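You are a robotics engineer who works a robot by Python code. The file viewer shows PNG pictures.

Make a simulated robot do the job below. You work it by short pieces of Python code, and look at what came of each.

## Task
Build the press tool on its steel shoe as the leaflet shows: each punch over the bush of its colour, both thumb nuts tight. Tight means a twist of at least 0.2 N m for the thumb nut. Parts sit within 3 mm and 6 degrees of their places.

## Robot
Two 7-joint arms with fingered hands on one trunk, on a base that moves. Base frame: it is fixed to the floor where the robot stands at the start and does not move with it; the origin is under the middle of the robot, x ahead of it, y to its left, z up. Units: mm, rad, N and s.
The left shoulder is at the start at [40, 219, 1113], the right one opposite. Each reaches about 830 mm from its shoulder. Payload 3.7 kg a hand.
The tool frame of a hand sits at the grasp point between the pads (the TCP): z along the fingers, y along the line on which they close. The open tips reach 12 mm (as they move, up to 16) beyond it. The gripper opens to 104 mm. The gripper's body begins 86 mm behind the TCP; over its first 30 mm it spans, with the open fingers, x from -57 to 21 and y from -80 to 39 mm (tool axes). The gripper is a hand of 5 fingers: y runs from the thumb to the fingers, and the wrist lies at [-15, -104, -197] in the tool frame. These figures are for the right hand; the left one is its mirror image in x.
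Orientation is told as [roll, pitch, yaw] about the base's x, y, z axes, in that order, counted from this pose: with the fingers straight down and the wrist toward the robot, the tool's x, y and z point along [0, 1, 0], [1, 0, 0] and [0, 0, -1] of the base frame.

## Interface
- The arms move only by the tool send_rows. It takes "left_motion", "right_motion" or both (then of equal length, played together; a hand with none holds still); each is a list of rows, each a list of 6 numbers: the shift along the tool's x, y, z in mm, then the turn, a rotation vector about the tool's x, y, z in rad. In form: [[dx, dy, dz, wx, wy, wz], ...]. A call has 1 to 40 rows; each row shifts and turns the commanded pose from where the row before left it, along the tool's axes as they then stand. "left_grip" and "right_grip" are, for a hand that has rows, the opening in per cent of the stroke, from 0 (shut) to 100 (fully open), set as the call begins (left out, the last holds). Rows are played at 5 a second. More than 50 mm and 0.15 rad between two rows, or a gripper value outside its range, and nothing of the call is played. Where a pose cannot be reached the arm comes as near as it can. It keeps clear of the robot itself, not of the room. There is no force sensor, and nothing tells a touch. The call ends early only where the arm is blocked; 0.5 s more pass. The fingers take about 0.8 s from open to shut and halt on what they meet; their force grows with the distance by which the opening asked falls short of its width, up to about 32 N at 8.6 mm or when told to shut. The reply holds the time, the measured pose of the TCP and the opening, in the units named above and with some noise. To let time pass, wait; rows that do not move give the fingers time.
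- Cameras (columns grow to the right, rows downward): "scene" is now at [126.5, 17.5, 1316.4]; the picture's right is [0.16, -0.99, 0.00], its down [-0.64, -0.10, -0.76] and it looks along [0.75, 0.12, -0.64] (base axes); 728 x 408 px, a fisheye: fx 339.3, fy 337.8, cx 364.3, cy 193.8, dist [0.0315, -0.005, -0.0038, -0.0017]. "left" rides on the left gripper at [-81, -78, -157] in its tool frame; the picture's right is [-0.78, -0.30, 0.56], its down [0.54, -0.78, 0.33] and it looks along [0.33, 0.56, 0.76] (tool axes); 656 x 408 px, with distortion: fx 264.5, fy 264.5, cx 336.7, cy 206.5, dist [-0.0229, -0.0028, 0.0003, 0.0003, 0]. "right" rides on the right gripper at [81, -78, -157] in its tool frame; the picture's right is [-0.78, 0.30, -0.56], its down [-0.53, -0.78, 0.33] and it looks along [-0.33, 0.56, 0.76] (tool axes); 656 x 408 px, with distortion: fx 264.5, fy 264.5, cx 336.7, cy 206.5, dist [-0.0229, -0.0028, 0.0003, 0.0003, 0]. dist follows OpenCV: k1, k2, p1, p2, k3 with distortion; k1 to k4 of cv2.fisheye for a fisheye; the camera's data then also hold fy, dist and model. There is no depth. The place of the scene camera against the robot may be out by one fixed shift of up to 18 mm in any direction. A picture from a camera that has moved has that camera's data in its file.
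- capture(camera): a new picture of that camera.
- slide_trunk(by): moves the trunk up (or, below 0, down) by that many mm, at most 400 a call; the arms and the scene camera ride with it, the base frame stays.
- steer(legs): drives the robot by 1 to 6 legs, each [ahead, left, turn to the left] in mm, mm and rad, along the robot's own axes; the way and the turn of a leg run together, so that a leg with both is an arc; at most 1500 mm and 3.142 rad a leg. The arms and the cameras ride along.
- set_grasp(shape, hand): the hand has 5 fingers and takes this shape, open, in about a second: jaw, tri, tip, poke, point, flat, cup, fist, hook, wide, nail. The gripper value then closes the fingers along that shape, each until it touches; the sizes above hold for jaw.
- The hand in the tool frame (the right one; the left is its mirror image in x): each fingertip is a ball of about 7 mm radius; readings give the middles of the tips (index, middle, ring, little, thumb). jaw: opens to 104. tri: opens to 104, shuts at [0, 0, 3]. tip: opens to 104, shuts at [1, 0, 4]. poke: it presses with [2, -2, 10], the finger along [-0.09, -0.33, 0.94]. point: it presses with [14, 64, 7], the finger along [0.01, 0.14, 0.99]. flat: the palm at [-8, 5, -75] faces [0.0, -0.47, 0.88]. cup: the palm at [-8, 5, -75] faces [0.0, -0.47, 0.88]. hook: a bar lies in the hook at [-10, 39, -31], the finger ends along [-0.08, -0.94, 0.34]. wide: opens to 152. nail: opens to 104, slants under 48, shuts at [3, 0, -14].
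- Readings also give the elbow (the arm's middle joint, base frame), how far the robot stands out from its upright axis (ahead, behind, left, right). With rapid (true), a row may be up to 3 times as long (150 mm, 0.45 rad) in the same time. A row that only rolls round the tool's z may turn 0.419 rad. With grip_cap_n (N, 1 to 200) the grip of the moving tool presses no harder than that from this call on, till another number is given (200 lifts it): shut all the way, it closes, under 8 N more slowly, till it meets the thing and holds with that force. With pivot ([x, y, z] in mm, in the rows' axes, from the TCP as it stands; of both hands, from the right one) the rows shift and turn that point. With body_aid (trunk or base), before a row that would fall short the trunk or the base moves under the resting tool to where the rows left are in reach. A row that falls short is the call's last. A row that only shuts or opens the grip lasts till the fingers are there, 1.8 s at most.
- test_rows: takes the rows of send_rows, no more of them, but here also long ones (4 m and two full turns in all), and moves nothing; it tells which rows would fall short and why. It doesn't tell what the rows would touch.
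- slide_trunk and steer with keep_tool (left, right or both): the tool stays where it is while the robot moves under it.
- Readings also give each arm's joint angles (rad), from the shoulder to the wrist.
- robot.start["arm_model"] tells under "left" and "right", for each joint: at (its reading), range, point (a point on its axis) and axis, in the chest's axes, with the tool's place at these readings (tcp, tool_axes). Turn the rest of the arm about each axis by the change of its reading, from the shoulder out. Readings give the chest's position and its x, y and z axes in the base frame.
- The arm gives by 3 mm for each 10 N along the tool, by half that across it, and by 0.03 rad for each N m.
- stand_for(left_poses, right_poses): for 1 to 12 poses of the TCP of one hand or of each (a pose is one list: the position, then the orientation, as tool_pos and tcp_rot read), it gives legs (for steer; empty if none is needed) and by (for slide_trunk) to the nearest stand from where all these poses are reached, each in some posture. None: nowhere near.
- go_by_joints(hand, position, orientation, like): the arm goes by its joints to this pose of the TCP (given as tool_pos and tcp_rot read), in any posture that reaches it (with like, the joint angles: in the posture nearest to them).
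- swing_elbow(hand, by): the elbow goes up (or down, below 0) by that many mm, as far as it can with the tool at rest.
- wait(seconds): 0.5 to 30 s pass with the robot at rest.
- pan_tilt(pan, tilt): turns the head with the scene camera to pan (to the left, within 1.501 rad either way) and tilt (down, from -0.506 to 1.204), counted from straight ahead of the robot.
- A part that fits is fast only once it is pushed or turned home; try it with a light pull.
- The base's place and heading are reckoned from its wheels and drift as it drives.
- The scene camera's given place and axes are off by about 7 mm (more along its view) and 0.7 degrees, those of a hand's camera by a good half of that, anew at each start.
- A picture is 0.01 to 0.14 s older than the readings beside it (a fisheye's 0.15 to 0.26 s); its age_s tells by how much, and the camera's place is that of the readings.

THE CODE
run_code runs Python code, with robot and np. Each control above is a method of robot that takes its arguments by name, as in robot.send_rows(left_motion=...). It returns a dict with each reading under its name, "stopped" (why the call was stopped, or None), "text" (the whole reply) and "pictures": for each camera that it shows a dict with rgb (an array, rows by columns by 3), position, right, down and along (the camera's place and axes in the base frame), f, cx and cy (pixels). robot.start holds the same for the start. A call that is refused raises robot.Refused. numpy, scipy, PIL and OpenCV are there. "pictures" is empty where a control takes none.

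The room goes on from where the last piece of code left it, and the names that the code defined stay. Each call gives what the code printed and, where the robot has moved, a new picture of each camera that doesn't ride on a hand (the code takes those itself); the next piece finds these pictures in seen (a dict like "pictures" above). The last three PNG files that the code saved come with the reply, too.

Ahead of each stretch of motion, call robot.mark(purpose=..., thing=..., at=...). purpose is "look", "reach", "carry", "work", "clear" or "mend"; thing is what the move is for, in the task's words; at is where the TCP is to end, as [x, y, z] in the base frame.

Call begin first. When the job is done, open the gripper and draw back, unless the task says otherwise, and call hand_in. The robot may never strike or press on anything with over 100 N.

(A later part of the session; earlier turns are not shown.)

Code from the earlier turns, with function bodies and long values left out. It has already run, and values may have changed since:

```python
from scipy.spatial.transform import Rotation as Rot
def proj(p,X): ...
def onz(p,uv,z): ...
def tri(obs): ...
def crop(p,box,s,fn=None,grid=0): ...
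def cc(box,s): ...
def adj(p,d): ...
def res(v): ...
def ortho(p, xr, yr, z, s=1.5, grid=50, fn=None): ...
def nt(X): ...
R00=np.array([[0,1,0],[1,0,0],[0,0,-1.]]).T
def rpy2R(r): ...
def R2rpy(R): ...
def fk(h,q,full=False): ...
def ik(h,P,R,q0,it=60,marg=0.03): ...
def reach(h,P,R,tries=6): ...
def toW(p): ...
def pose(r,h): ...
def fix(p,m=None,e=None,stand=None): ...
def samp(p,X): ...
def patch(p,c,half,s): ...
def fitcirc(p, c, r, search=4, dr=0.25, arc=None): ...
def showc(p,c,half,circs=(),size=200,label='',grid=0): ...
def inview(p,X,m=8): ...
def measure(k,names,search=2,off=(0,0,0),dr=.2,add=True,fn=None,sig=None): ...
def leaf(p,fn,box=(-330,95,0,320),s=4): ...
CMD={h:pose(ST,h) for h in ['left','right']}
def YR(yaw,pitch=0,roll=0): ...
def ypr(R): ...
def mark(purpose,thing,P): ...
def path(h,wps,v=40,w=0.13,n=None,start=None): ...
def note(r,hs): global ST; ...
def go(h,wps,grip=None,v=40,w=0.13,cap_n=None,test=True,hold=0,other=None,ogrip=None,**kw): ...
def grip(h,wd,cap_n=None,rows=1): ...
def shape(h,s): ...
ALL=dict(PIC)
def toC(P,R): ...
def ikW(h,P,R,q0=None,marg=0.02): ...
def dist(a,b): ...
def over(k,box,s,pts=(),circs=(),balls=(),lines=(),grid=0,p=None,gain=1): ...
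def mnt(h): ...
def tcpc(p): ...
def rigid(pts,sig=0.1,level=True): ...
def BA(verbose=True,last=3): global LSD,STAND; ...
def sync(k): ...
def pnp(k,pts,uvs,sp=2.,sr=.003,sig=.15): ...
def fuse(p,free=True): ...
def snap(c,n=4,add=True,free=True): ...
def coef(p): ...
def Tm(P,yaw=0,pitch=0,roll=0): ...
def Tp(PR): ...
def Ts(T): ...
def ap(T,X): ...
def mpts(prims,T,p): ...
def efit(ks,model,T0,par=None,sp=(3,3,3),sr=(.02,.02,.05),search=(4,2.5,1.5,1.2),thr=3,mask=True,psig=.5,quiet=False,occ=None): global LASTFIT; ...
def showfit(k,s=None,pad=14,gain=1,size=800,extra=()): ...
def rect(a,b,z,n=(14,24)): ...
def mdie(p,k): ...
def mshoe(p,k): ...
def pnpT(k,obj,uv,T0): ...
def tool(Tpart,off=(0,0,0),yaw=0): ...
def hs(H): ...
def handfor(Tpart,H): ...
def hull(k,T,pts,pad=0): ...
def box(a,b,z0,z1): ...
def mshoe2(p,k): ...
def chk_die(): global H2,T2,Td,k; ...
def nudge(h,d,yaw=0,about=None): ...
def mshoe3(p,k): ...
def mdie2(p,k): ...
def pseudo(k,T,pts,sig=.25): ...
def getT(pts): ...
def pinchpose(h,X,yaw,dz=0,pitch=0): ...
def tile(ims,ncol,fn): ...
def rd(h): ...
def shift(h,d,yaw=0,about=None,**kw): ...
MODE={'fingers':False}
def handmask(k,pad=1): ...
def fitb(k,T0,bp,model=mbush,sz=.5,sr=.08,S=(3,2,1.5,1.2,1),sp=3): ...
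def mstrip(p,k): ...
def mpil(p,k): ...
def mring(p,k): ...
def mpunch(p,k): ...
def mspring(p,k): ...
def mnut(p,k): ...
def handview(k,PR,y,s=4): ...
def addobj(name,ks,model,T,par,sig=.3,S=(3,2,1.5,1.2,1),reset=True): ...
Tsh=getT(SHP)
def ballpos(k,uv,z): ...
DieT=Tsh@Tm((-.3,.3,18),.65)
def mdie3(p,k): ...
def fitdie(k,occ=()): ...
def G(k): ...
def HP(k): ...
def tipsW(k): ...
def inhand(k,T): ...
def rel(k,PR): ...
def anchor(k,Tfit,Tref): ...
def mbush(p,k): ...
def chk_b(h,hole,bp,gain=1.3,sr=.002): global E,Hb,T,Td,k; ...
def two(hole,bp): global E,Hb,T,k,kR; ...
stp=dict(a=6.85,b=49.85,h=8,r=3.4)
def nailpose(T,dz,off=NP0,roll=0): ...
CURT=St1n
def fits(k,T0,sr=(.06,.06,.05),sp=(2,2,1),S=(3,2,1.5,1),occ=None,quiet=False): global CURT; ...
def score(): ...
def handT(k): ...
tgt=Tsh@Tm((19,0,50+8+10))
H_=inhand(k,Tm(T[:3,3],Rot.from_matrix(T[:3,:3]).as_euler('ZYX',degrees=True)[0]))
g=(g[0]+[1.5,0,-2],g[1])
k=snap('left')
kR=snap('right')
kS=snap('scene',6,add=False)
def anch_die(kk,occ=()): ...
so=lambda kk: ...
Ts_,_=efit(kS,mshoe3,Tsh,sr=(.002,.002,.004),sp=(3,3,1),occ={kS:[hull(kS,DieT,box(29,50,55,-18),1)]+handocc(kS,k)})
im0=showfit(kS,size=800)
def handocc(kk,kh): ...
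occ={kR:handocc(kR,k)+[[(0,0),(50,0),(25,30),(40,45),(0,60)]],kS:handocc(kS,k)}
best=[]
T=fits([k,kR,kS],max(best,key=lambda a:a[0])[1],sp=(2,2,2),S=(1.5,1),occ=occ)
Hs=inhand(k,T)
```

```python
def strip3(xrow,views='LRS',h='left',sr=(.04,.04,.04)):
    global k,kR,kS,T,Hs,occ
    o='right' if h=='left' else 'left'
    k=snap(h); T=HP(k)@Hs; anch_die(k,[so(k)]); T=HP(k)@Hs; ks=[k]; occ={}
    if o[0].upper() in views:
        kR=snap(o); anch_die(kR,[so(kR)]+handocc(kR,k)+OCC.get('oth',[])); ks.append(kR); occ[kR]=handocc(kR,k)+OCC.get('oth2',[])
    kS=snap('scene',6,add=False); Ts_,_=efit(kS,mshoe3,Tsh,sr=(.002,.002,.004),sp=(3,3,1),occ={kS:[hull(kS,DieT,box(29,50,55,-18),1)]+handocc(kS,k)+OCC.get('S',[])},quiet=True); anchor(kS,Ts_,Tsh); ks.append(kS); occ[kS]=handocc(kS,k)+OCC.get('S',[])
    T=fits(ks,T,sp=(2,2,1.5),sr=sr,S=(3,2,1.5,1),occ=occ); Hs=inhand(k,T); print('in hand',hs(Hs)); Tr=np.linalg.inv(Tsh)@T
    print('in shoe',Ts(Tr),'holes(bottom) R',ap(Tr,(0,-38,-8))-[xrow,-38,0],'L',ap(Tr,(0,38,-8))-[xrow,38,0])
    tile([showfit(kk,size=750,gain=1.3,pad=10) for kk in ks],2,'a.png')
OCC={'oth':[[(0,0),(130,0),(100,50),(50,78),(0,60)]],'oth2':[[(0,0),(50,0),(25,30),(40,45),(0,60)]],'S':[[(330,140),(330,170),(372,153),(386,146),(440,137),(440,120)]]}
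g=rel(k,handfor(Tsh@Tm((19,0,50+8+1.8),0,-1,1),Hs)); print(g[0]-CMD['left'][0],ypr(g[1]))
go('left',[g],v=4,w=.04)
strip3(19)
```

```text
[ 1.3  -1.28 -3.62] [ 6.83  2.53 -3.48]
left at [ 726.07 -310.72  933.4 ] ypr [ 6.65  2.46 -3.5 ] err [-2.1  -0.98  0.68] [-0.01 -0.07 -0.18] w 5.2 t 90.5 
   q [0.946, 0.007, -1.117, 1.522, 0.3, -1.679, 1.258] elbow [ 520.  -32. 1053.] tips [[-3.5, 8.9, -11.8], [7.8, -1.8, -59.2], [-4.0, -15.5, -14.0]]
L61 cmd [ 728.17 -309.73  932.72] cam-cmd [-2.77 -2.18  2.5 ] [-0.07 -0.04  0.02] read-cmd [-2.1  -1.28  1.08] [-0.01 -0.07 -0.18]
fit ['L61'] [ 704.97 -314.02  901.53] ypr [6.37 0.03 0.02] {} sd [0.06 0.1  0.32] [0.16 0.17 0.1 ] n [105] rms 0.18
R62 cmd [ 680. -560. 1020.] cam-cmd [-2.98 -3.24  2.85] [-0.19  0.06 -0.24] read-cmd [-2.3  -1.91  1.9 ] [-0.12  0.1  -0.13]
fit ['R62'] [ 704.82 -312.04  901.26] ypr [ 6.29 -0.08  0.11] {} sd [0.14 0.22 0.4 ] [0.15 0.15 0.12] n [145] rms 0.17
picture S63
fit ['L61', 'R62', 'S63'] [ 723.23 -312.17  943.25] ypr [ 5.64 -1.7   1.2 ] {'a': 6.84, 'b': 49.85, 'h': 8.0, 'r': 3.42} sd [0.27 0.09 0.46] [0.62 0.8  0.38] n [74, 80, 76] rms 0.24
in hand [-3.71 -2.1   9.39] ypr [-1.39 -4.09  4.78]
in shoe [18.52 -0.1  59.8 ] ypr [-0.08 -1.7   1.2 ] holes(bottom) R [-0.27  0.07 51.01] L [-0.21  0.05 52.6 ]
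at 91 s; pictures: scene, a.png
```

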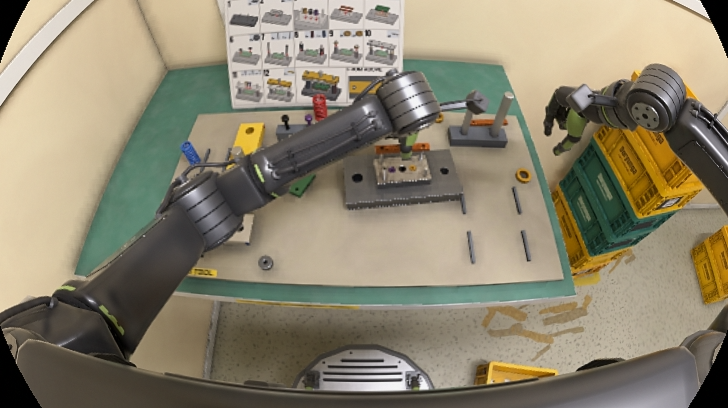

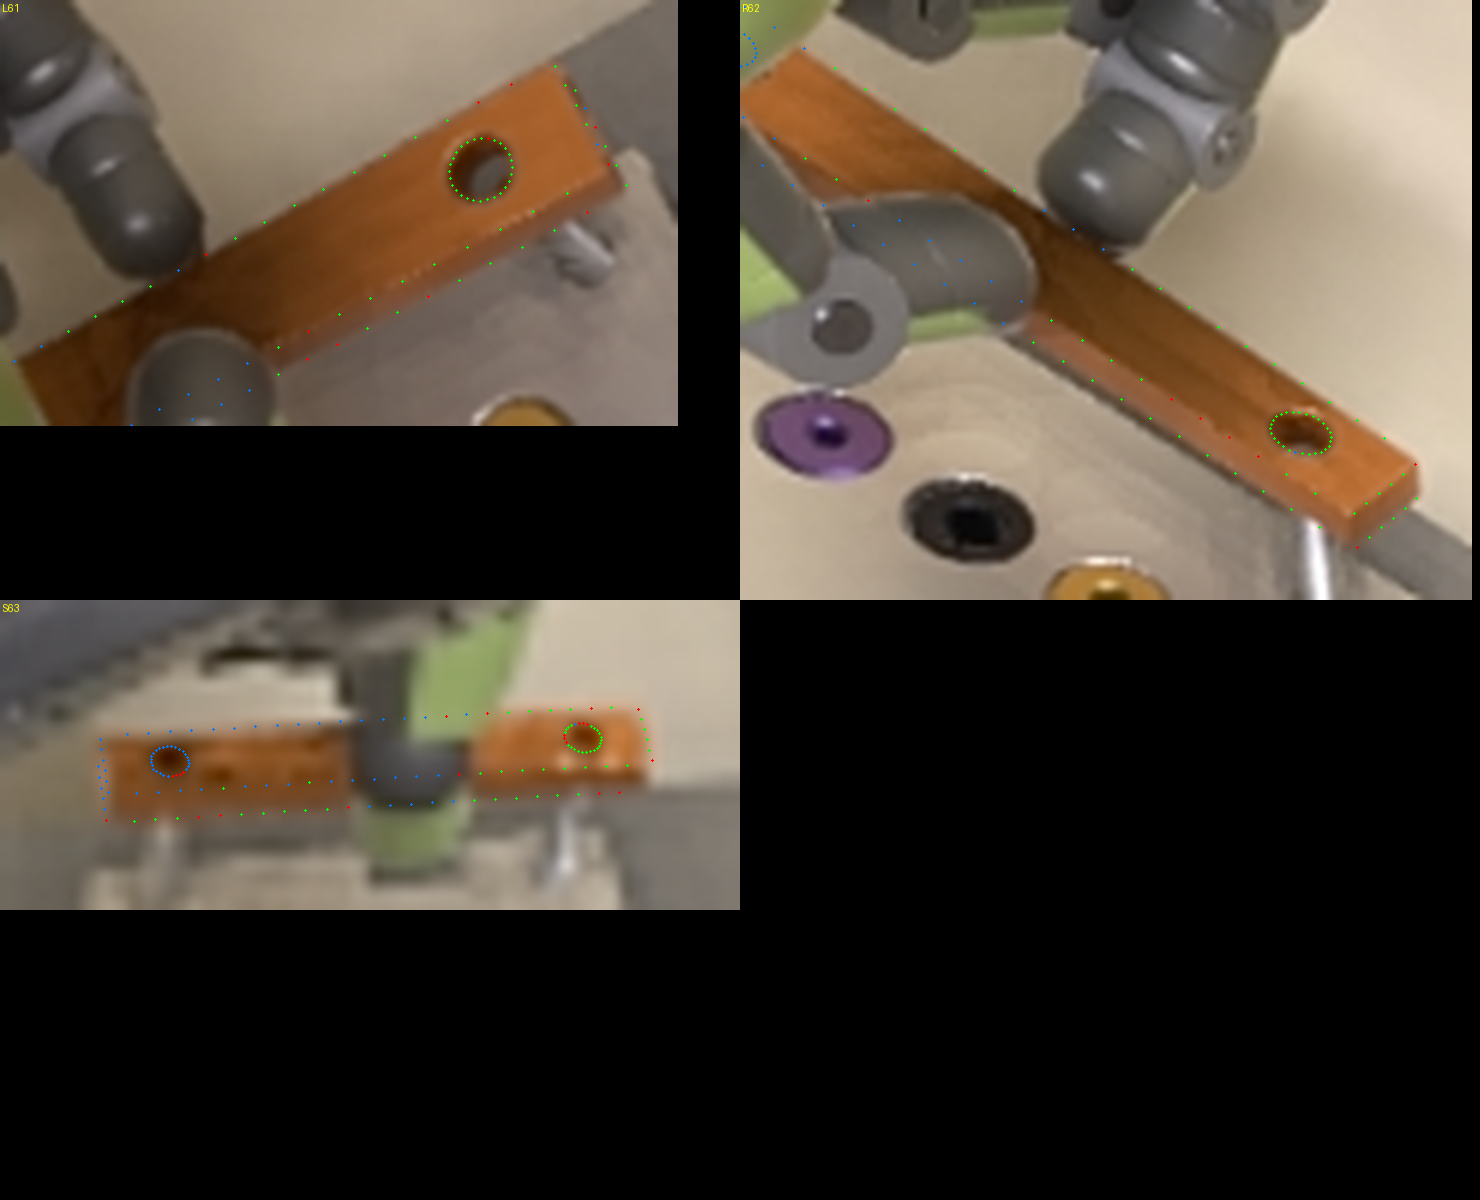

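```python
OCC['S']=[]
go('left',[nudge('left',(.25,0,-10.5))],v=3.5)
strip3(19)
```

```text
left at [ 728.22 -311.8   924.6 ] ypr [ 6.82  2.41 -3.55] err [-0.2  -2.07  2.38] [-0.06 -0.13 -0.01] w 5.1 t 92.2 
   q [0.932, 0.009, -1.126, 1.506, 0.288, -1.655, 1.26] elbow [ 517.  -31. 1048.] tips [[-3.5, 8.9, -11.8], [7.8, -1.8, -59.2], [-0.8, -14.6, -13.7]]
L64 cmd [ 728.42 -309.73  922.22] cam-cmd [-1.69 -2.46  1.66] [-0.08 -0.21  0.04] read-cmd [-0.2  -2.37  2.78] [-0.06 -0.13 -0.01]
fit ['L64'] [ 704.76 -314.35  901.44] ypr [6.44 0.03 0.04] {} sd [0.06 0.09 0.31] [0.16 0.17 0.1 ] n [101] rms 0.18
R65 cmd [ 680. -560. 1020.] cam-cmd [-3.14 -3.65  2.74] [-0.03 -0.   -0.25] read-cmd [-3.03 -2.91  2.1 ] [-0.12  0.1  -0.13]
fit ['R65'] [ 704.64 -311.91  901.4 ] ypr [ 6.35 -0.09  0.09] {} sd [0.16 0.23 0.43] [0.15 0.16 0.13] n [136] rms 0.19
picture S66
fit ['L64', 'R65', 'S66'] [ 723.56 -311.57  934.56] ypr [ 4.57 -1.11  3.39] {'a': 6.84, 'b': 49.85, 'h': 8.0, 'r': 3.41} sd [0.21 0.09 0.33] [0.51 0.8  0.34] n [75, 81, 119] rms 0.26
in hand [-4.65 -1.39 10.82] ypr [-2.42 -3.38  7.05]
in shoe [18.91  0.46 51.11] ypr [-1.16 -1.11  3.39] holes(bottom) R [-0.65  1.   40.88] L [ 0.8   0.86 45.38]
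at 92 s; pictures: scene, a.png
```

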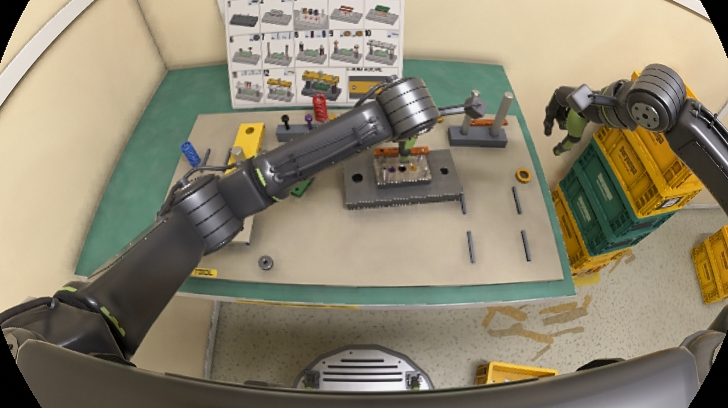

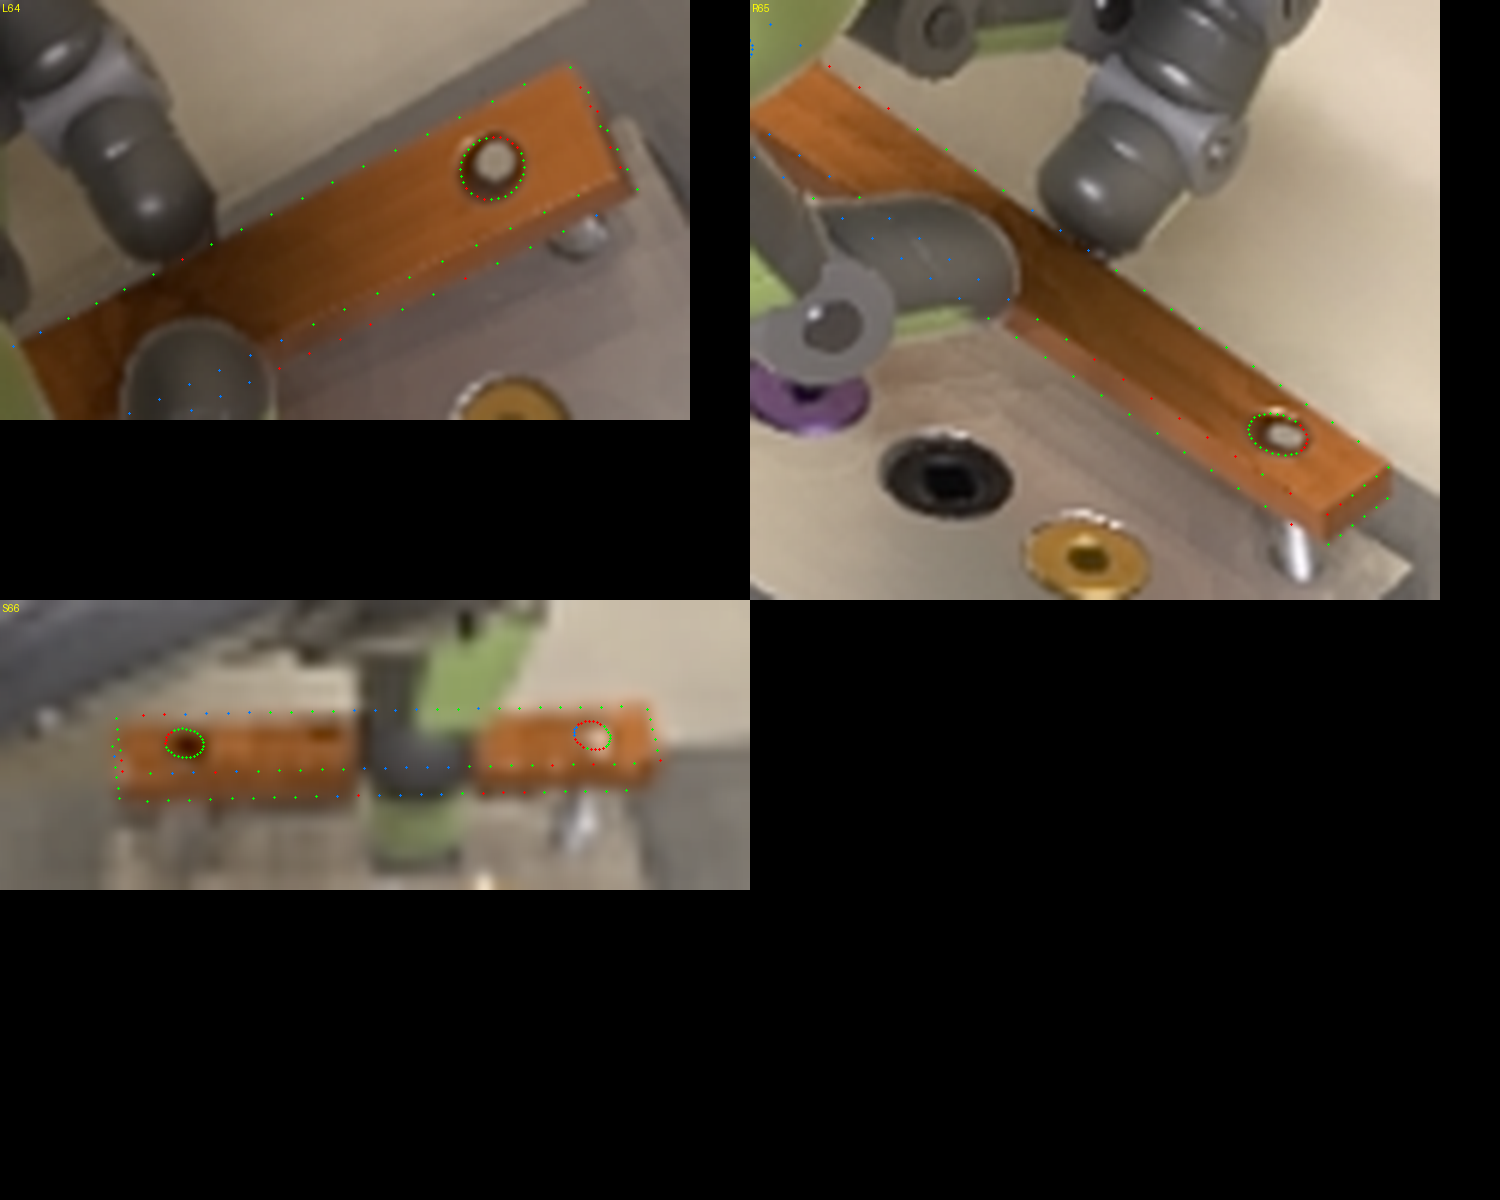

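```python
go('left',[nudge('left',(-.8,0,-2)),nudge('left',(-.8,0,-12))],v=3.5)
strip3(19)
```

```text
left at [ 726.18 -312.59  916.8 ] ypr [ 6.65  2.29 -3.67] err [-1.44 -2.86  6.58] [-0.16 -0.26 -0.17] w 5.5 t 93.4 
   q [0.916, 0.01, -1.131, 1.501, 0.276, -1.635, 1.264] elbow [ 515.  -29. 1046.] tips [[-3.5, 8.2, -11.5], [7.8, -1.8, -59.2], [-2.7, -15.1, -14.0]]
L67 cmd [ 727.62 -309.73  910.22] cam-cmd [-0.63 -5.33  5.41] [-0.21 -0.32 -0.07] read-cmd [-1.44 -3.16  6.98] [-0.16 -0.26 -0.17]
fit ['L67'] [ 704.95 -313.98  899.73] ypr [6.42 0.04 0.04] {} sd [0.07 0.1  0.3 ] [0.16 0.17 0.1 ] n [100] rms 0.19
R68 cmd [ 680. -560. 1020.] cam-cmd [-3.48 -4.03  2.76] [-0.02 -0.02 -0.26] read-cmd [-3.31 -3.34  2.2 ] [-0.11 -0.01 -0.24]
fit ['R68'] [ 704.86 -311.61  901.32] ypr [ 6.31 -0.08  0.12] {} sd [0.18 0.26 0.49] [0.16 0.16 0.14] n [117] rms 0.20
picture S69
fit ['L67', 'R68', 'S69'] [ 722.65 -314.11  927.17] ypr [ 2.12 -6.02  5.22] {'a': 6.85, 'b': 49.85, 'h': 8.0, 'r': 3.4} sd [0.19 0.1  0.33] [0.49 1.47 0.27] n [52, 68, 94] rms 0.31
in hand [-4.63 -2.69 11.44] ypr [-5.13 -8.05  9.08]
in shoe [17.75 -1.98 43.72] ypr [-3.6  -6.02  5.22] holes(bottom) R [-2.39 -1.1  32.36] L [ 1.64 -1.52 39.24]
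at 93 s; pictures: scene, a.png
```

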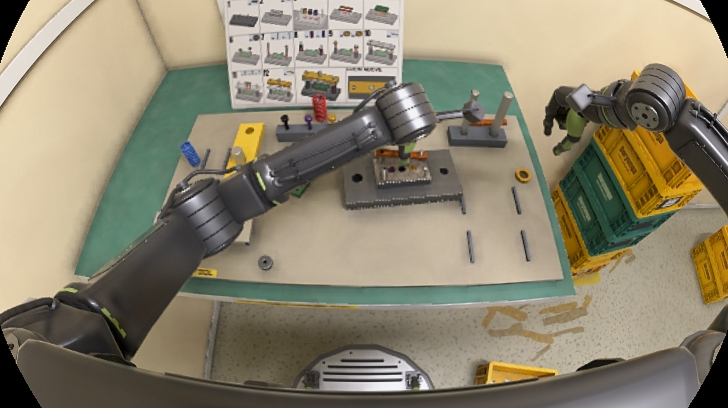

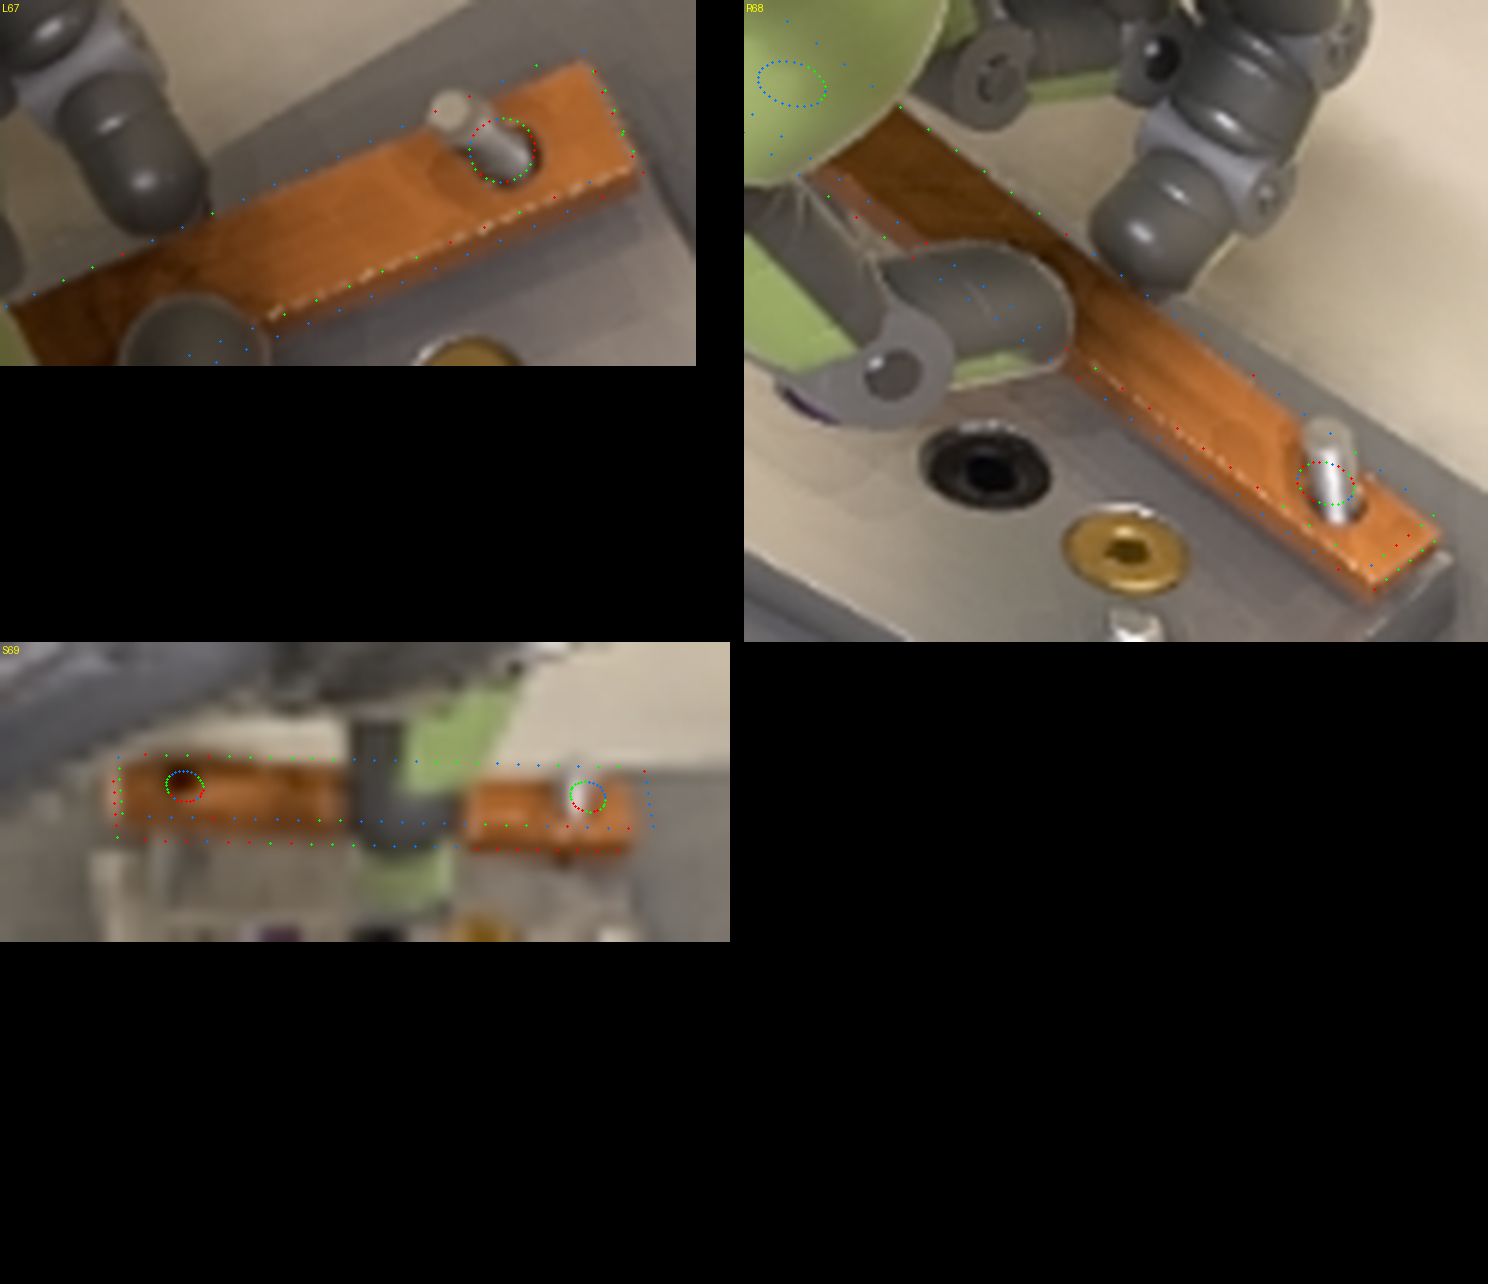

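```python
def stripon(ks,occ,xrow,ystud,starts):
    global CURT
    best=[]
    for (yw,pt,rl,z) in starts:
        Tl=Tm((0,0,0),yw,pt,rl); Tl[:3,3]=np.array([xrow,ystud,z])-ap(Tl,(0,ystud,-4)); T1=fits(ks,Tsh@Tl,sp=(1,1,1.5),sr=(.04,.04,.04),S=(2,1.5,1),occ=occ,quiet=True); best.append((score(),T1))
    best.sort(key=lambda a:-a[0]); 
    for s_,T1 in best[:4]:
        Tr=np.linalg.inv(Tsh)@T1; print(round(s_),Ts(Tr),'R',ap(Tr,(0,-38,-4))-[xrow,-38,0],'L',ap(Tr,(0,38,-8))-[xrow,38,0])
    return fits(ks,best[0][1],S=(1.2,1),occ=occ)
oc={kk:occ.get(kk,[])+[hull(kk,Tsh@Tm((19,-38,0)),box(3,3,38,50),0)] for kk in (k,kR,kS)}; oc[kR]+=[[(0,0),(50,0),(45,25),(25,45),(0,60)]]
T=stripon([k,kR,kS],oc,19,-38,[(yw,-3,rl,z) for yw in (-2,0,2) for rl,z in ((7,34),(9,31.5),(11,29))]); Hs=inhand(k,T); print(hs(Hs))
tile([showfit(kk,size=750,gain=1.3,pad=10,extra=[(ap(Tsh,(19,38,39)),3)]) for kk in (k,kR,kS)],2,'a.png')
```

```text
129 [19.01 -1.65 40.88] ypr [-2.55 -1.98 11.02] R [-1.23 -0.16 29.7 ] L [ 1.75 -0.86 40.29]
128 [18.77 -1.92 41.27] ypr [-2.53 -2.27 11.05] R [-1.4  -0.43 30.07] L [ 1.51 -1.13 40.71]
128 [18.87 -1.76 41.13] ypr [-2.54 -2.05 11.03] R [-1.35 -0.27 29.94] L [ 1.61 -0.97 40.55]
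128 [18.88 -1.93 41.09] ypr [-2.75 -2.3  10.66] R [-1.44 -0.51 30.14] L [ 1.78 -1.15 40.25]
fit ['L67', 'R68', 'S69'] [ 723.69 -313.95  924.7 ] ypr [ 3.2  -2.18 11.12] {'a': 6.84, 'b': 49.85, 'h': 8.0, 'r': 3.41} sd [0.17 0.1  0.31] [0.51 0.68 0.31] n [60, 73, 98] rms 0.27
[-3.47 -2.49  9.02] ypr [-3.79 -4.29 14.91]
at 93 s; pictures: a.png
```

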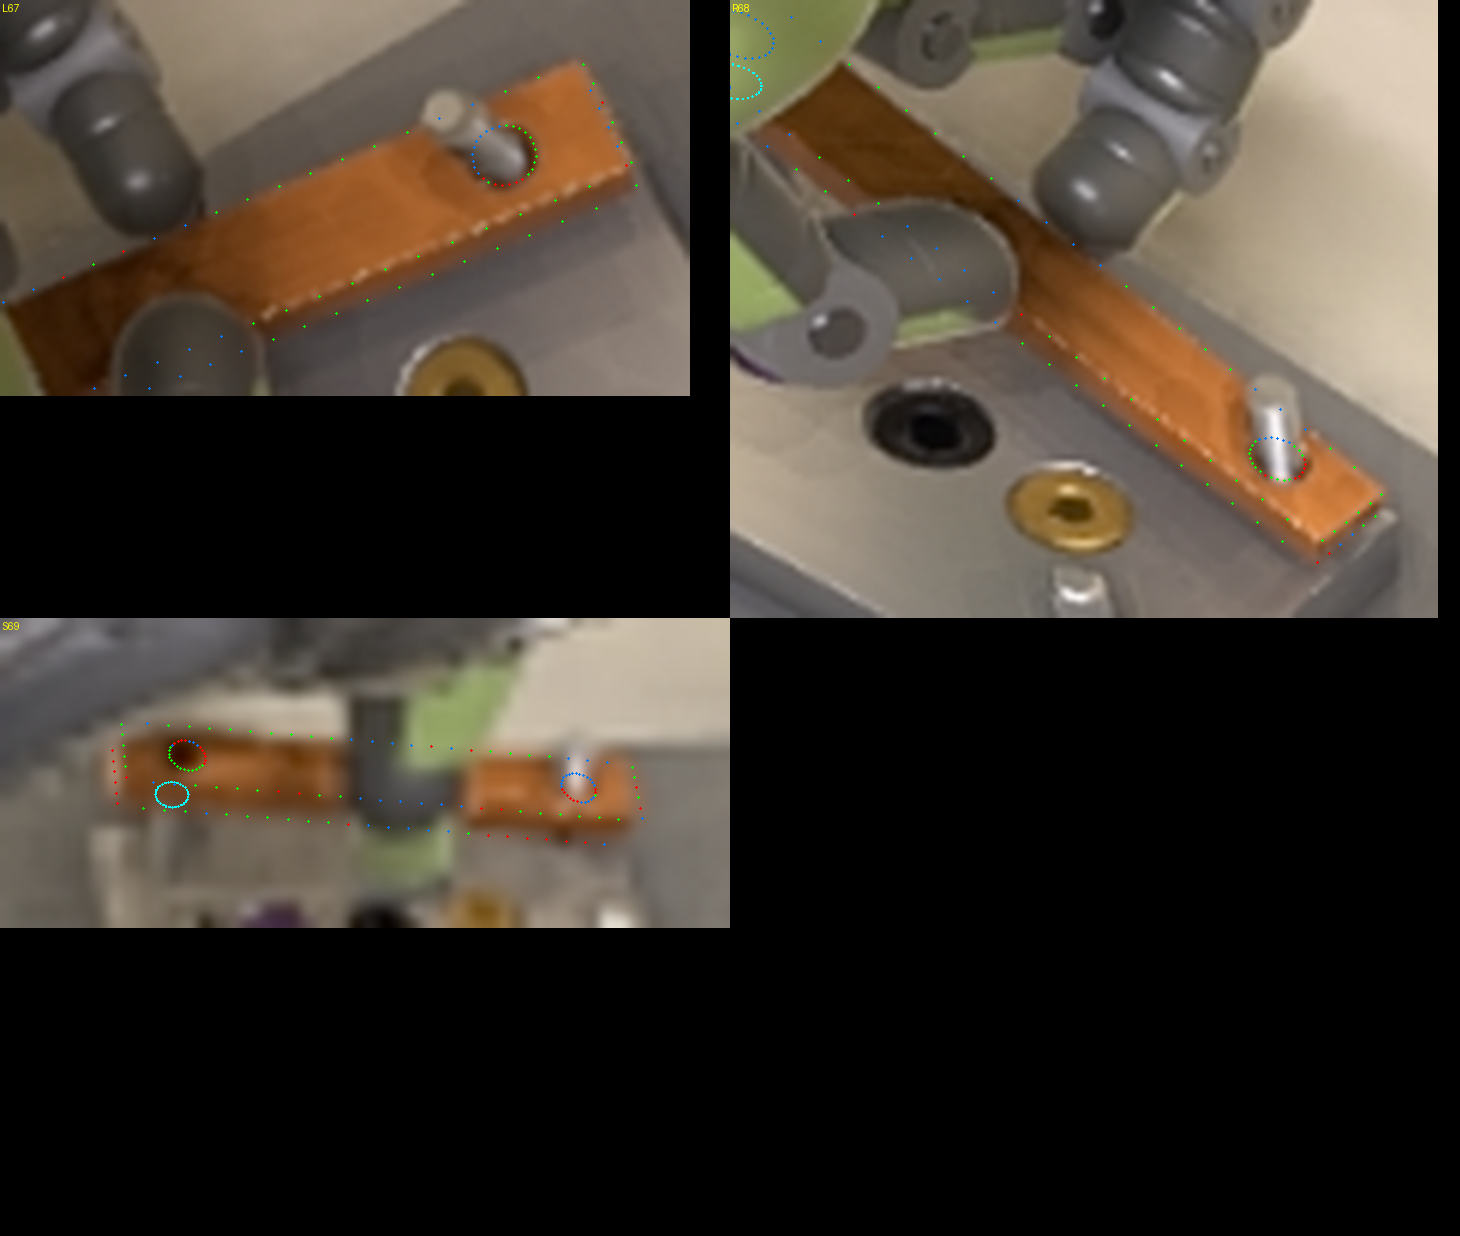

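```python
mark('mend','orange strip',CMD['left'][0])
def strippose(xrow,ystud,zL,yaw,pitch,roll,dx=0,dy=0):
    Tl=Tm((0,0,0),yaw,pitch,roll); Tl[:3,3]=np.array([xrow+dx,ystud+dy,0])-ap(Tl,(0,ystud,-4)); Tl[2,3]+=zL-ap(Tl,(0,-ystud,-8))[2]; return Tsh@Tl
g=rel(k,handfor(strippose(19,-38,41.3,-.3,-2,5,dx=-.6),Hs)); g=(g[0]+[0,-1,4.3],g[1]); print(g[0]-CMD['left'][0],ypr(g[1]))
go('left',[nudge('left',(0,0,5)),g],v=3.5,w=.04)
OCC['oth2']=[[(0,0),(50,0),(45,25),(25,45),(0,60)]]
def strip4(xrow,ystud,h='left',rolls=(-2,0,2),yaws=(-1.5,0,1.5),useo=True):
    global k,kR,kS,T,Hs,occ
    o='right' if h=='left' else 'left'
    k=snap(h); T=HP(k)@Hs; anch_die(k,[so(k)]); T=HP(k)@Hs; ks=[k]; occ={k:[]}
    if useo:
        kR=snap(o); anch_die(kR,[so(kR)]+handocc(kR,k)+OCC.get('oth',[])); ks.append(kR); occ[kR]=handocc(kR,k)+OCC.get('oth2',[])
    kS=snap('scene',6,add=False); Ts_,_=efit(kS,mshoe3,Tsh,sr=(.002,.002,.004),sp=(3,3,1),occ={kS:[hull(kS,DieT,box(29,50,55,-18),1)]+handocc(kS,k)+OCC.get('S',[])},quiet=True); anchor(kS,Ts_,Tsh); ks.append(kS); occ[kS]=handocc(kS,k)+OCC.get('S',[])
    Tr=np.linalg.inv(Tsh)@T; zt=ap(Tr,(0,ystud,0))[2]
    if zt<50:
        for kk in ks: occ[kk]=occ[kk]+[hull(kk,Tsh@Tm((xrow,ystud,0)),box(3,3,zt+2,50),0)]
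    best=[]
    for yw in yaws:
        for rl in rolls:
            T1=fits(ks,T@Tm((0,0,0),yw,0,rl),sp=(1.5,1.5,1.5),sr=(.04,.04,.04),S=(2.5,1.5,1),occ=occ,quiet=True); best.append((score(),T1))
    best.sort(key=lambda a:-a[0])
    for s_,T1 in best[:3]:
        Tr=np.linalg.inv(Tsh)@T1; print(round(s_),Ts(Tr),'R',ap(Tr,(0,-38,-8))-[xrow,-38,0],'L',ap(Tr,(0,38,-8))-[xrow,38,0])
    T=fits(ks,best[0][1],S=(1.2,1),occ=occ); Hs=inhand(k,T); print('in hand',hs(Hs))
    tile([showfit(kk,size=600,gain=1.3,pad=10,extra=[(ap(Tsh,(xrow,-ystud,40)),3)]) for kk in ks],3,'a.png')
strip4(19,-38)
```

```text
[-0.6  -0.54  8.83] [ 8.55  3.05 -9.58]
left at [ 723.67 -312.66  921.2 ] ypr [ 8.48  3.27 -9.05] err [-3.35 -2.38  2.15] [ 0.49  0.29 -0.1 ] w 4.9 t 94.9 
   q [0.878, 0.045, -1.084, 1.562, 0.281, -1.607, 1.309] elbow [ 509.  -18. 1038.] tips [[-4.2, 9.1, -12.3], [7.8, -1.8, -59.2], [-2.7, -15.1, -14.0]]
L70 cmd [ 727.02 -310.28  919.05] cam-cmd [-1.26 -1.42  1.17] [ 0.41  0.21 -0.02] read-cmd [-3.35 -2.68  2.55] [ 0.49  0.29 -0.1 ]
fit ['L70'] [ 705.21 -314.65  901.36] ypr [ 6.48  0.   -0.01] {} sd [0.06 0.09 0.32] [0.17 0.17 0.1 ] n [104] rms 0.19
R71 cmd [ 680. -560. 1020.] cam-cmd [-2.95 -3.46  2.73] [-0.02 -0.01 -0.24] read-cmd [-2.86 -2.77  2.2 ] [-0.12  0.1  -0.13]
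fit ['R71'] [ 704.51 -311.93  901.39] ypr [ 6.36 -0.09  0.12] {} sd [0.16 0.24 0.44] [0.15 0.16 0.14] n [129] rms 0.20
picture S72
163 [17.55 -0.74 43.39] ypr [ 0.14 -3.15  7.99] R [-0.64  0.74 30.21] L [-1.4   0.   40.76]
163 [17.52 -0.79 43.44] ypr [ 0.18 -3.18  8.05] R [-0.64  0.71 30.22] L [-1.46 -0.04 40.85]
162 [17.48 -0.82 43.51] ypr [ 0.23 -3.22  8.13] R [-0.63  0.7  30.24] L [-1.53 -0.07 40.97]
fit ['L70', 'R71', 'S72'] [ 722.37 -313.15  926.76] ypr [ 5.83 -3.21  8.  ] {'a': 6.85, 'b': 49.85, 'h': 8.0, 'r': 3.41} sd [0.15 0.09 0.26] [0.41 0.66 0.26] n [63, 81, 111] rms 0.23
in hand [-3.3  -3.27  5.94] ypr [-3.61 -5.85 17.48]
at 95 s; pictures: scene, a.png
```

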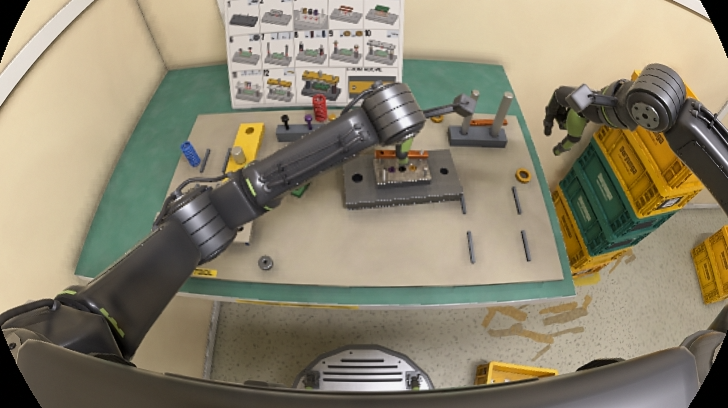

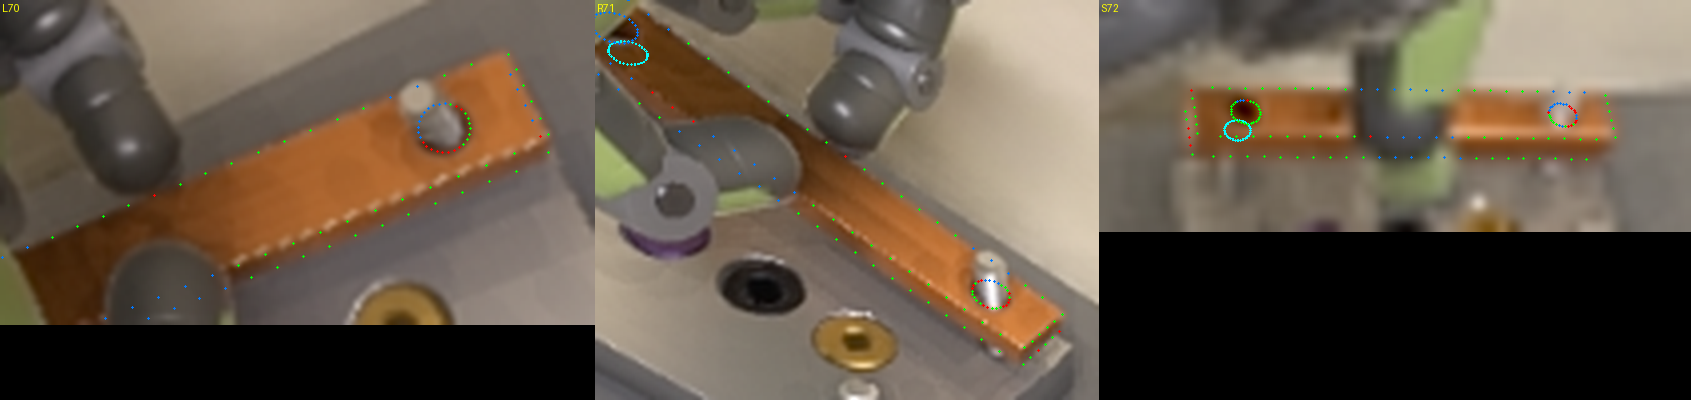

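```python
go('left',[nudge('left',(.6,.3,-1)),nudge('left',(.6,.3,-4.5))],v=2)
strip4(19,-38,rolls=(-6,-3,0),yaws=(-1,1))
```

```text
left at [ 726.01 -311.66  915.8 ] ypr [ 8.48  3.27 -9.17] err [-1.61 -1.69  1.25] [ 0.38  0.27 -0.09] w 5.0 t 95.7 
   q [0.874, 0.047, -1.086, 1.553, 0.278, -1.597, 1.307] elbow [ 510.  -18. 1035.] tips [[-4.2, 9.1, -12.3], [7.8, -1.8, -59.2], [-2.7, -15.1, -14.0]]
L73 cmd [ 727.62 -309.98  914.55] cam-cmd [-1.98 -2.41  3.09] [ 0.23  0.19 -0.02] read-cmd [-1.61 -1.99  1.65] [ 0.38  0.27 -0.09]
fit ['L73'] [ 704.87 -315.22  900.64] ypr [ 6.45  0.02 -0.  ] {} sd [0.06 0.08 0.33] [0.17 0.17 0.1 ] n [98] rms 0.20
R74 cmd [ 680. -560. 1020.] cam-cmd [-3.25 -3.63  2.74] [-0.03 -0.   -0.26] read-cmd [-3.07 -3.01  2.1 ] [-0.12  0.1  -0.24]
fit ['R74'] [ 704.71 -311.8   901.39] ypr [ 6.4  -0.07  0.12] {} sd [0.18 0.26 0.5 ] [0.16 0.16 0.14] n [118] rms 0.20
picture S75
129 [18.33 -0.3  41.91] ypr [ 0.3  -1.9   6.65] R [-0.07  0.89 29.57] L [-0.75  0.37 38.37]
129 [18.36 -0.29 41.88] ypr [ 0.28 -1.86  6.64] R [-0.06  0.89 29.55] L [-0.71  0.38 38.33]
128 [18.25 -0.32 42.03] ypr [ 0.42 -1.91  6.83] R [-0.06  0.91 29.57] L [-0.92  0.37 38.61]
fit ['L73', 'R74', 'S75'] [ 722.9  -312.43  925.63] ypr [ 6.27 -1.8   7.  ] {'a': 6.84, 'b': 49.85, 'h': 8.0, 'r': 3.4} sd [0.17 0.09 0.29] [0.45 0.73 0.29] n [49, 57, 95] rms 0.23
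in hand [-4.2  -3.68  8.29] ypr [-2.97 -4.52 16.53]
at 96 s; pictures: scene, a.png
```

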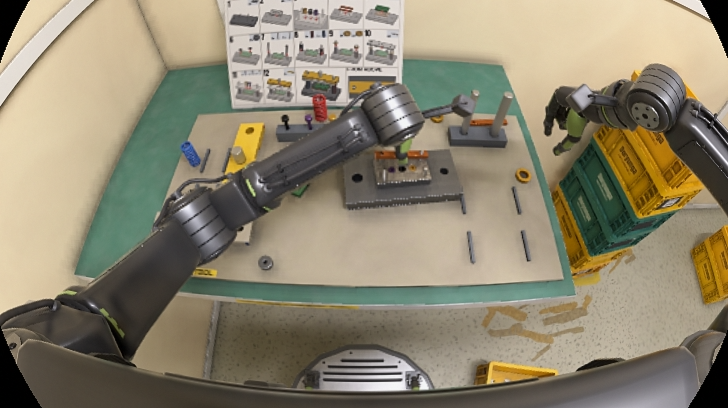

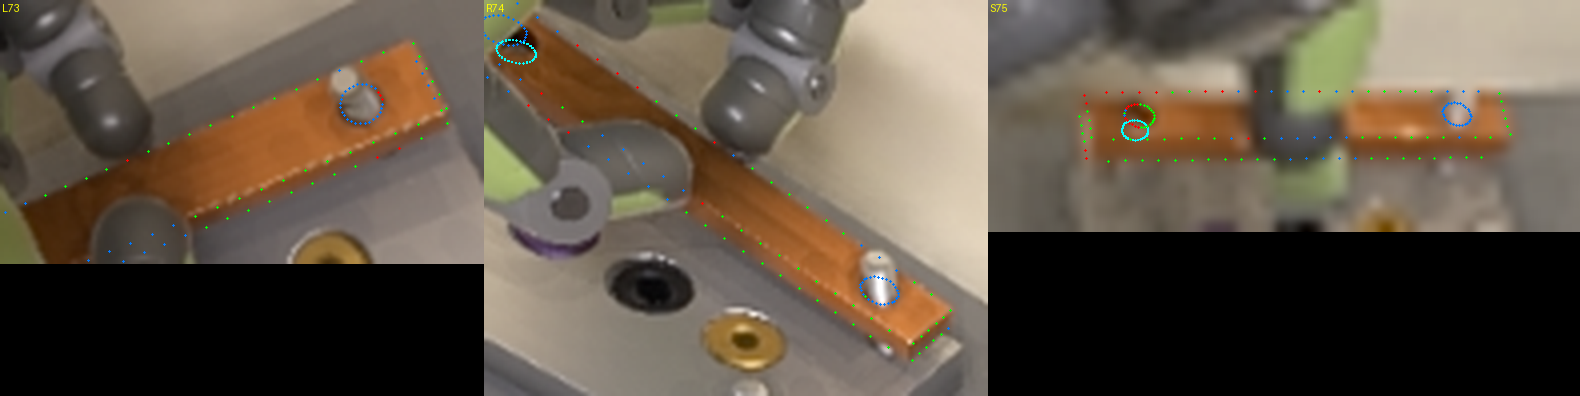

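```python
def turn(h,axis,deg,about,d=(0,0,0)):
    P_,R_=CMD[h]; Rm=Rot.from_rotvec(np.radians(deg)*np.array(axis,float)).as_matrix(); c=np.array(about)
    return c+Rm@(P_-c)+np.array(d,float),Rm@R_
Hs=inhand('L70',HP('L70')@handT('L70')*0+handT('L70')@Tm((-3.3,-3.27,6.3),-3.6,-5.5,17.2))
c=ap(Tp(CMD['left'])@Hs,(0,0,-2))
go('left',[turn('left',Tsh[:3,0],-4,c,(0,0,-6.5))],v=2.2,w=.03)
strip4(19,-38,rolls=(-2,0,2),yaws=(0,))
crop(ALL[kR],(0,10,130,130),7,'b.png')
```

```text
left at [ 725.81 -310.83  909.4 ] ypr [  8.31   3.27 -13.46] err [-1.84 -0.5   1.48] [ 0.11  0.04 -0.03] w 5.0 t 96.8 
   q [0.829, 0.082, -1.066, 1.59, 0.271, -1.525, 1.33] elbow [ 498.   -8. 1022.] tips [[-3.8, 8.3, -12.5], [7.8, -1.8, -59.2], [-2.7, -15.1, -14.0]]
L76 cmd [ 727.66 -310.32  907.92] cam-cmd [-2.24 -1.53  2.75] [ 0.06 -0.09  0.02] read-cmd [-1.84 -0.8   1.88] [ 0.11  0.04 -0.03]
fit ['L76'] [ 705.27 -314.51  900.37] ypr [6.44 0.03 0.02] {} sd [0.06 0.06 0.32] [0.17 0.17 0.1 ] n [94] rms 0.19
R77 cmd [ 680. -560. 1020.] cam-cmd [-3.16 -3.47  2.74] [-0.01 -0.01 -0.24] read-cmd [-2.99 -2.82  2.2 ] [-0.12  0.1  -0.13]
fit ['R77'] [ 704.57 -311.78  901.32] ypr [ 6.36 -0.08  0.09] {} sd [0.17 0.25 0.48] [0.16 0.16 0.14] n [119] rms 0.19
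picture S78
140 [18.6  -0.01 33.46] ypr [-0.15 -2.57  3.16] R [-0.05  0.48 23.39] L [-0.03  0.37 27.57]
140 [18.52 -0.03 33.56] ypr [-0.01 -2.56  3.32] R [-0.04  0.5  23.39] L [-0.21  0.37 27.78]
137 [18.34 -0.06 33.97] ypr [ 0.26 -2.45  3.96] R [-0.04  0.58 23.37] L [-0.6   0.4  28.62]
fit ['L76', 'R77', 'S78'] [ 723.38 -312.05  916.8 ] ypr [ 5.48 -2.4   3.11] {'a': 6.85, 'b': 49.85, 'h': 8.0, 'r': 3.4} sd [0.1  0.08 0.18] [0.26 0.67 0.17] n [55, 84, 102] rms 0.25
in hand [-2.97 -3.05  5.84] ypr [-4.03 -4.79 16.85]
at 97 s; pictures: scene, a.png, b.png
```

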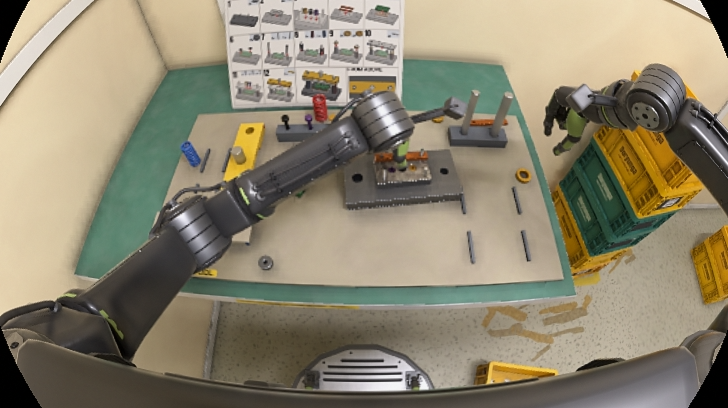

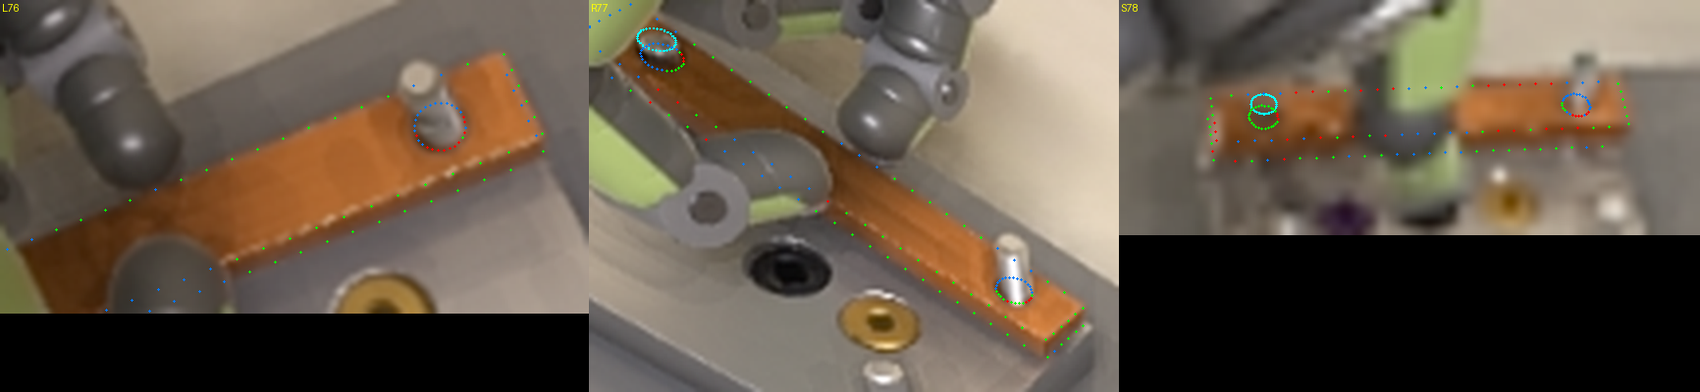

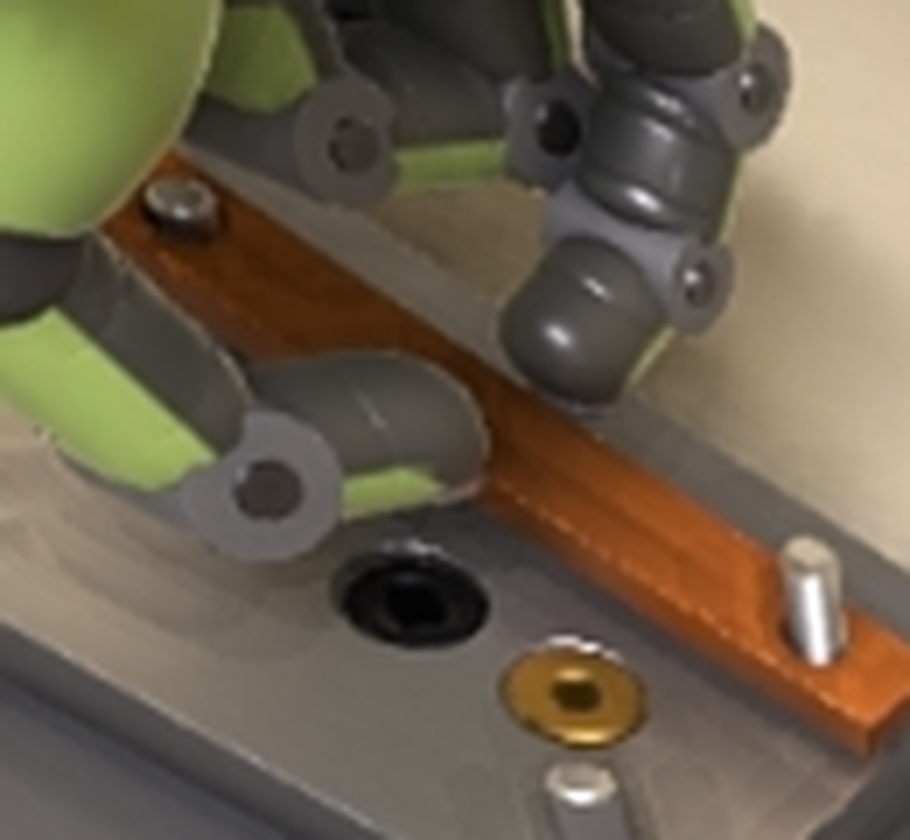

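```python
go('left',[nudge('left',(0,0,-3.5))],v=3.5)
mark('clear','orange strip',(715,-120,985))
go('left',[nudge('left',(0,0,0))],grip=25,hold=1)
go('left',[nudge('left',(0,6,45)),((715,-125,985),YR(-27))],v=35)
k=snap('left'); kR=snap('right'); crop(ALL[k],(0,0,656,408),2,'a.png'); crop(ALL[kR],(0,10,160,170),5,'b.png')
```

```text
left at [ 724.7  -310.92  907.  ] ypr [  8.31   3.27 -13.35] err [-2.96 -0.59  2.58] [ 0.23  0.06 -0.04] w 5.0 t 97.5 
   q [0.826, 0.084, -1.068, 1.587, 0.267, -1.52, 1.328] elbow [ 500.   -5. 1024.] tips [[-3.8, 8.3, -12.5], [7.8, -1.8, -59.2], [-2.7, -14.1, -15.0]]
left at [ 724.68 -310.69  906.7 ] ypr [  8.31   3.27 -13.35] err [-2.97 -0.37  2.28] [ 0.23  0.06 -0.04] w 25.2 t 99.0 
   q [0.824, 0.084, -1.068, 1.585, 0.267, -1.518, 1.328] elbow [ 497.   -7. 1025.] tips [[-1.5, 19.9, -12.2], [7.4, -4.8, -47.7], [-2.4, -21.0, -14.6]]
left at [ 714.68 -125.35  987.2 ] ypr [-26.81  -0.17  -0.11] err [-0.32 -0.35  2.2 ] [-0.18 -0.1   0.19] w 25.1 t 101.1 
   q [0.929, 0.661, -0.906, 1.962, 0.829, -1.393, 0.55] elbow [ 475.  169. 1086.] tips [[-1.5, 19.9, -12.2], [7.4, -4.8, -47.7], [-2.4, -21.0, -14.6]]
L79 cmd [ 715. -125.  985.] cam-cmd [-0.45 -2.32  3.13] [-0.36 -0.03  0.23] read-cmd [-0.32 -0.65  2.6 ] [-0.18 -0.1   0.19]
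R80 cmd [ 680. -560. 1020.] cam-cmd [-3.29 -3.31  2.97] [-0.04 -0.02 -0.26] read-cmd [-3.2  -2.52  2.4 ] [-0.12  0.1  -0.24]
at 101 s; pictures: scene, a.png, b.png
```

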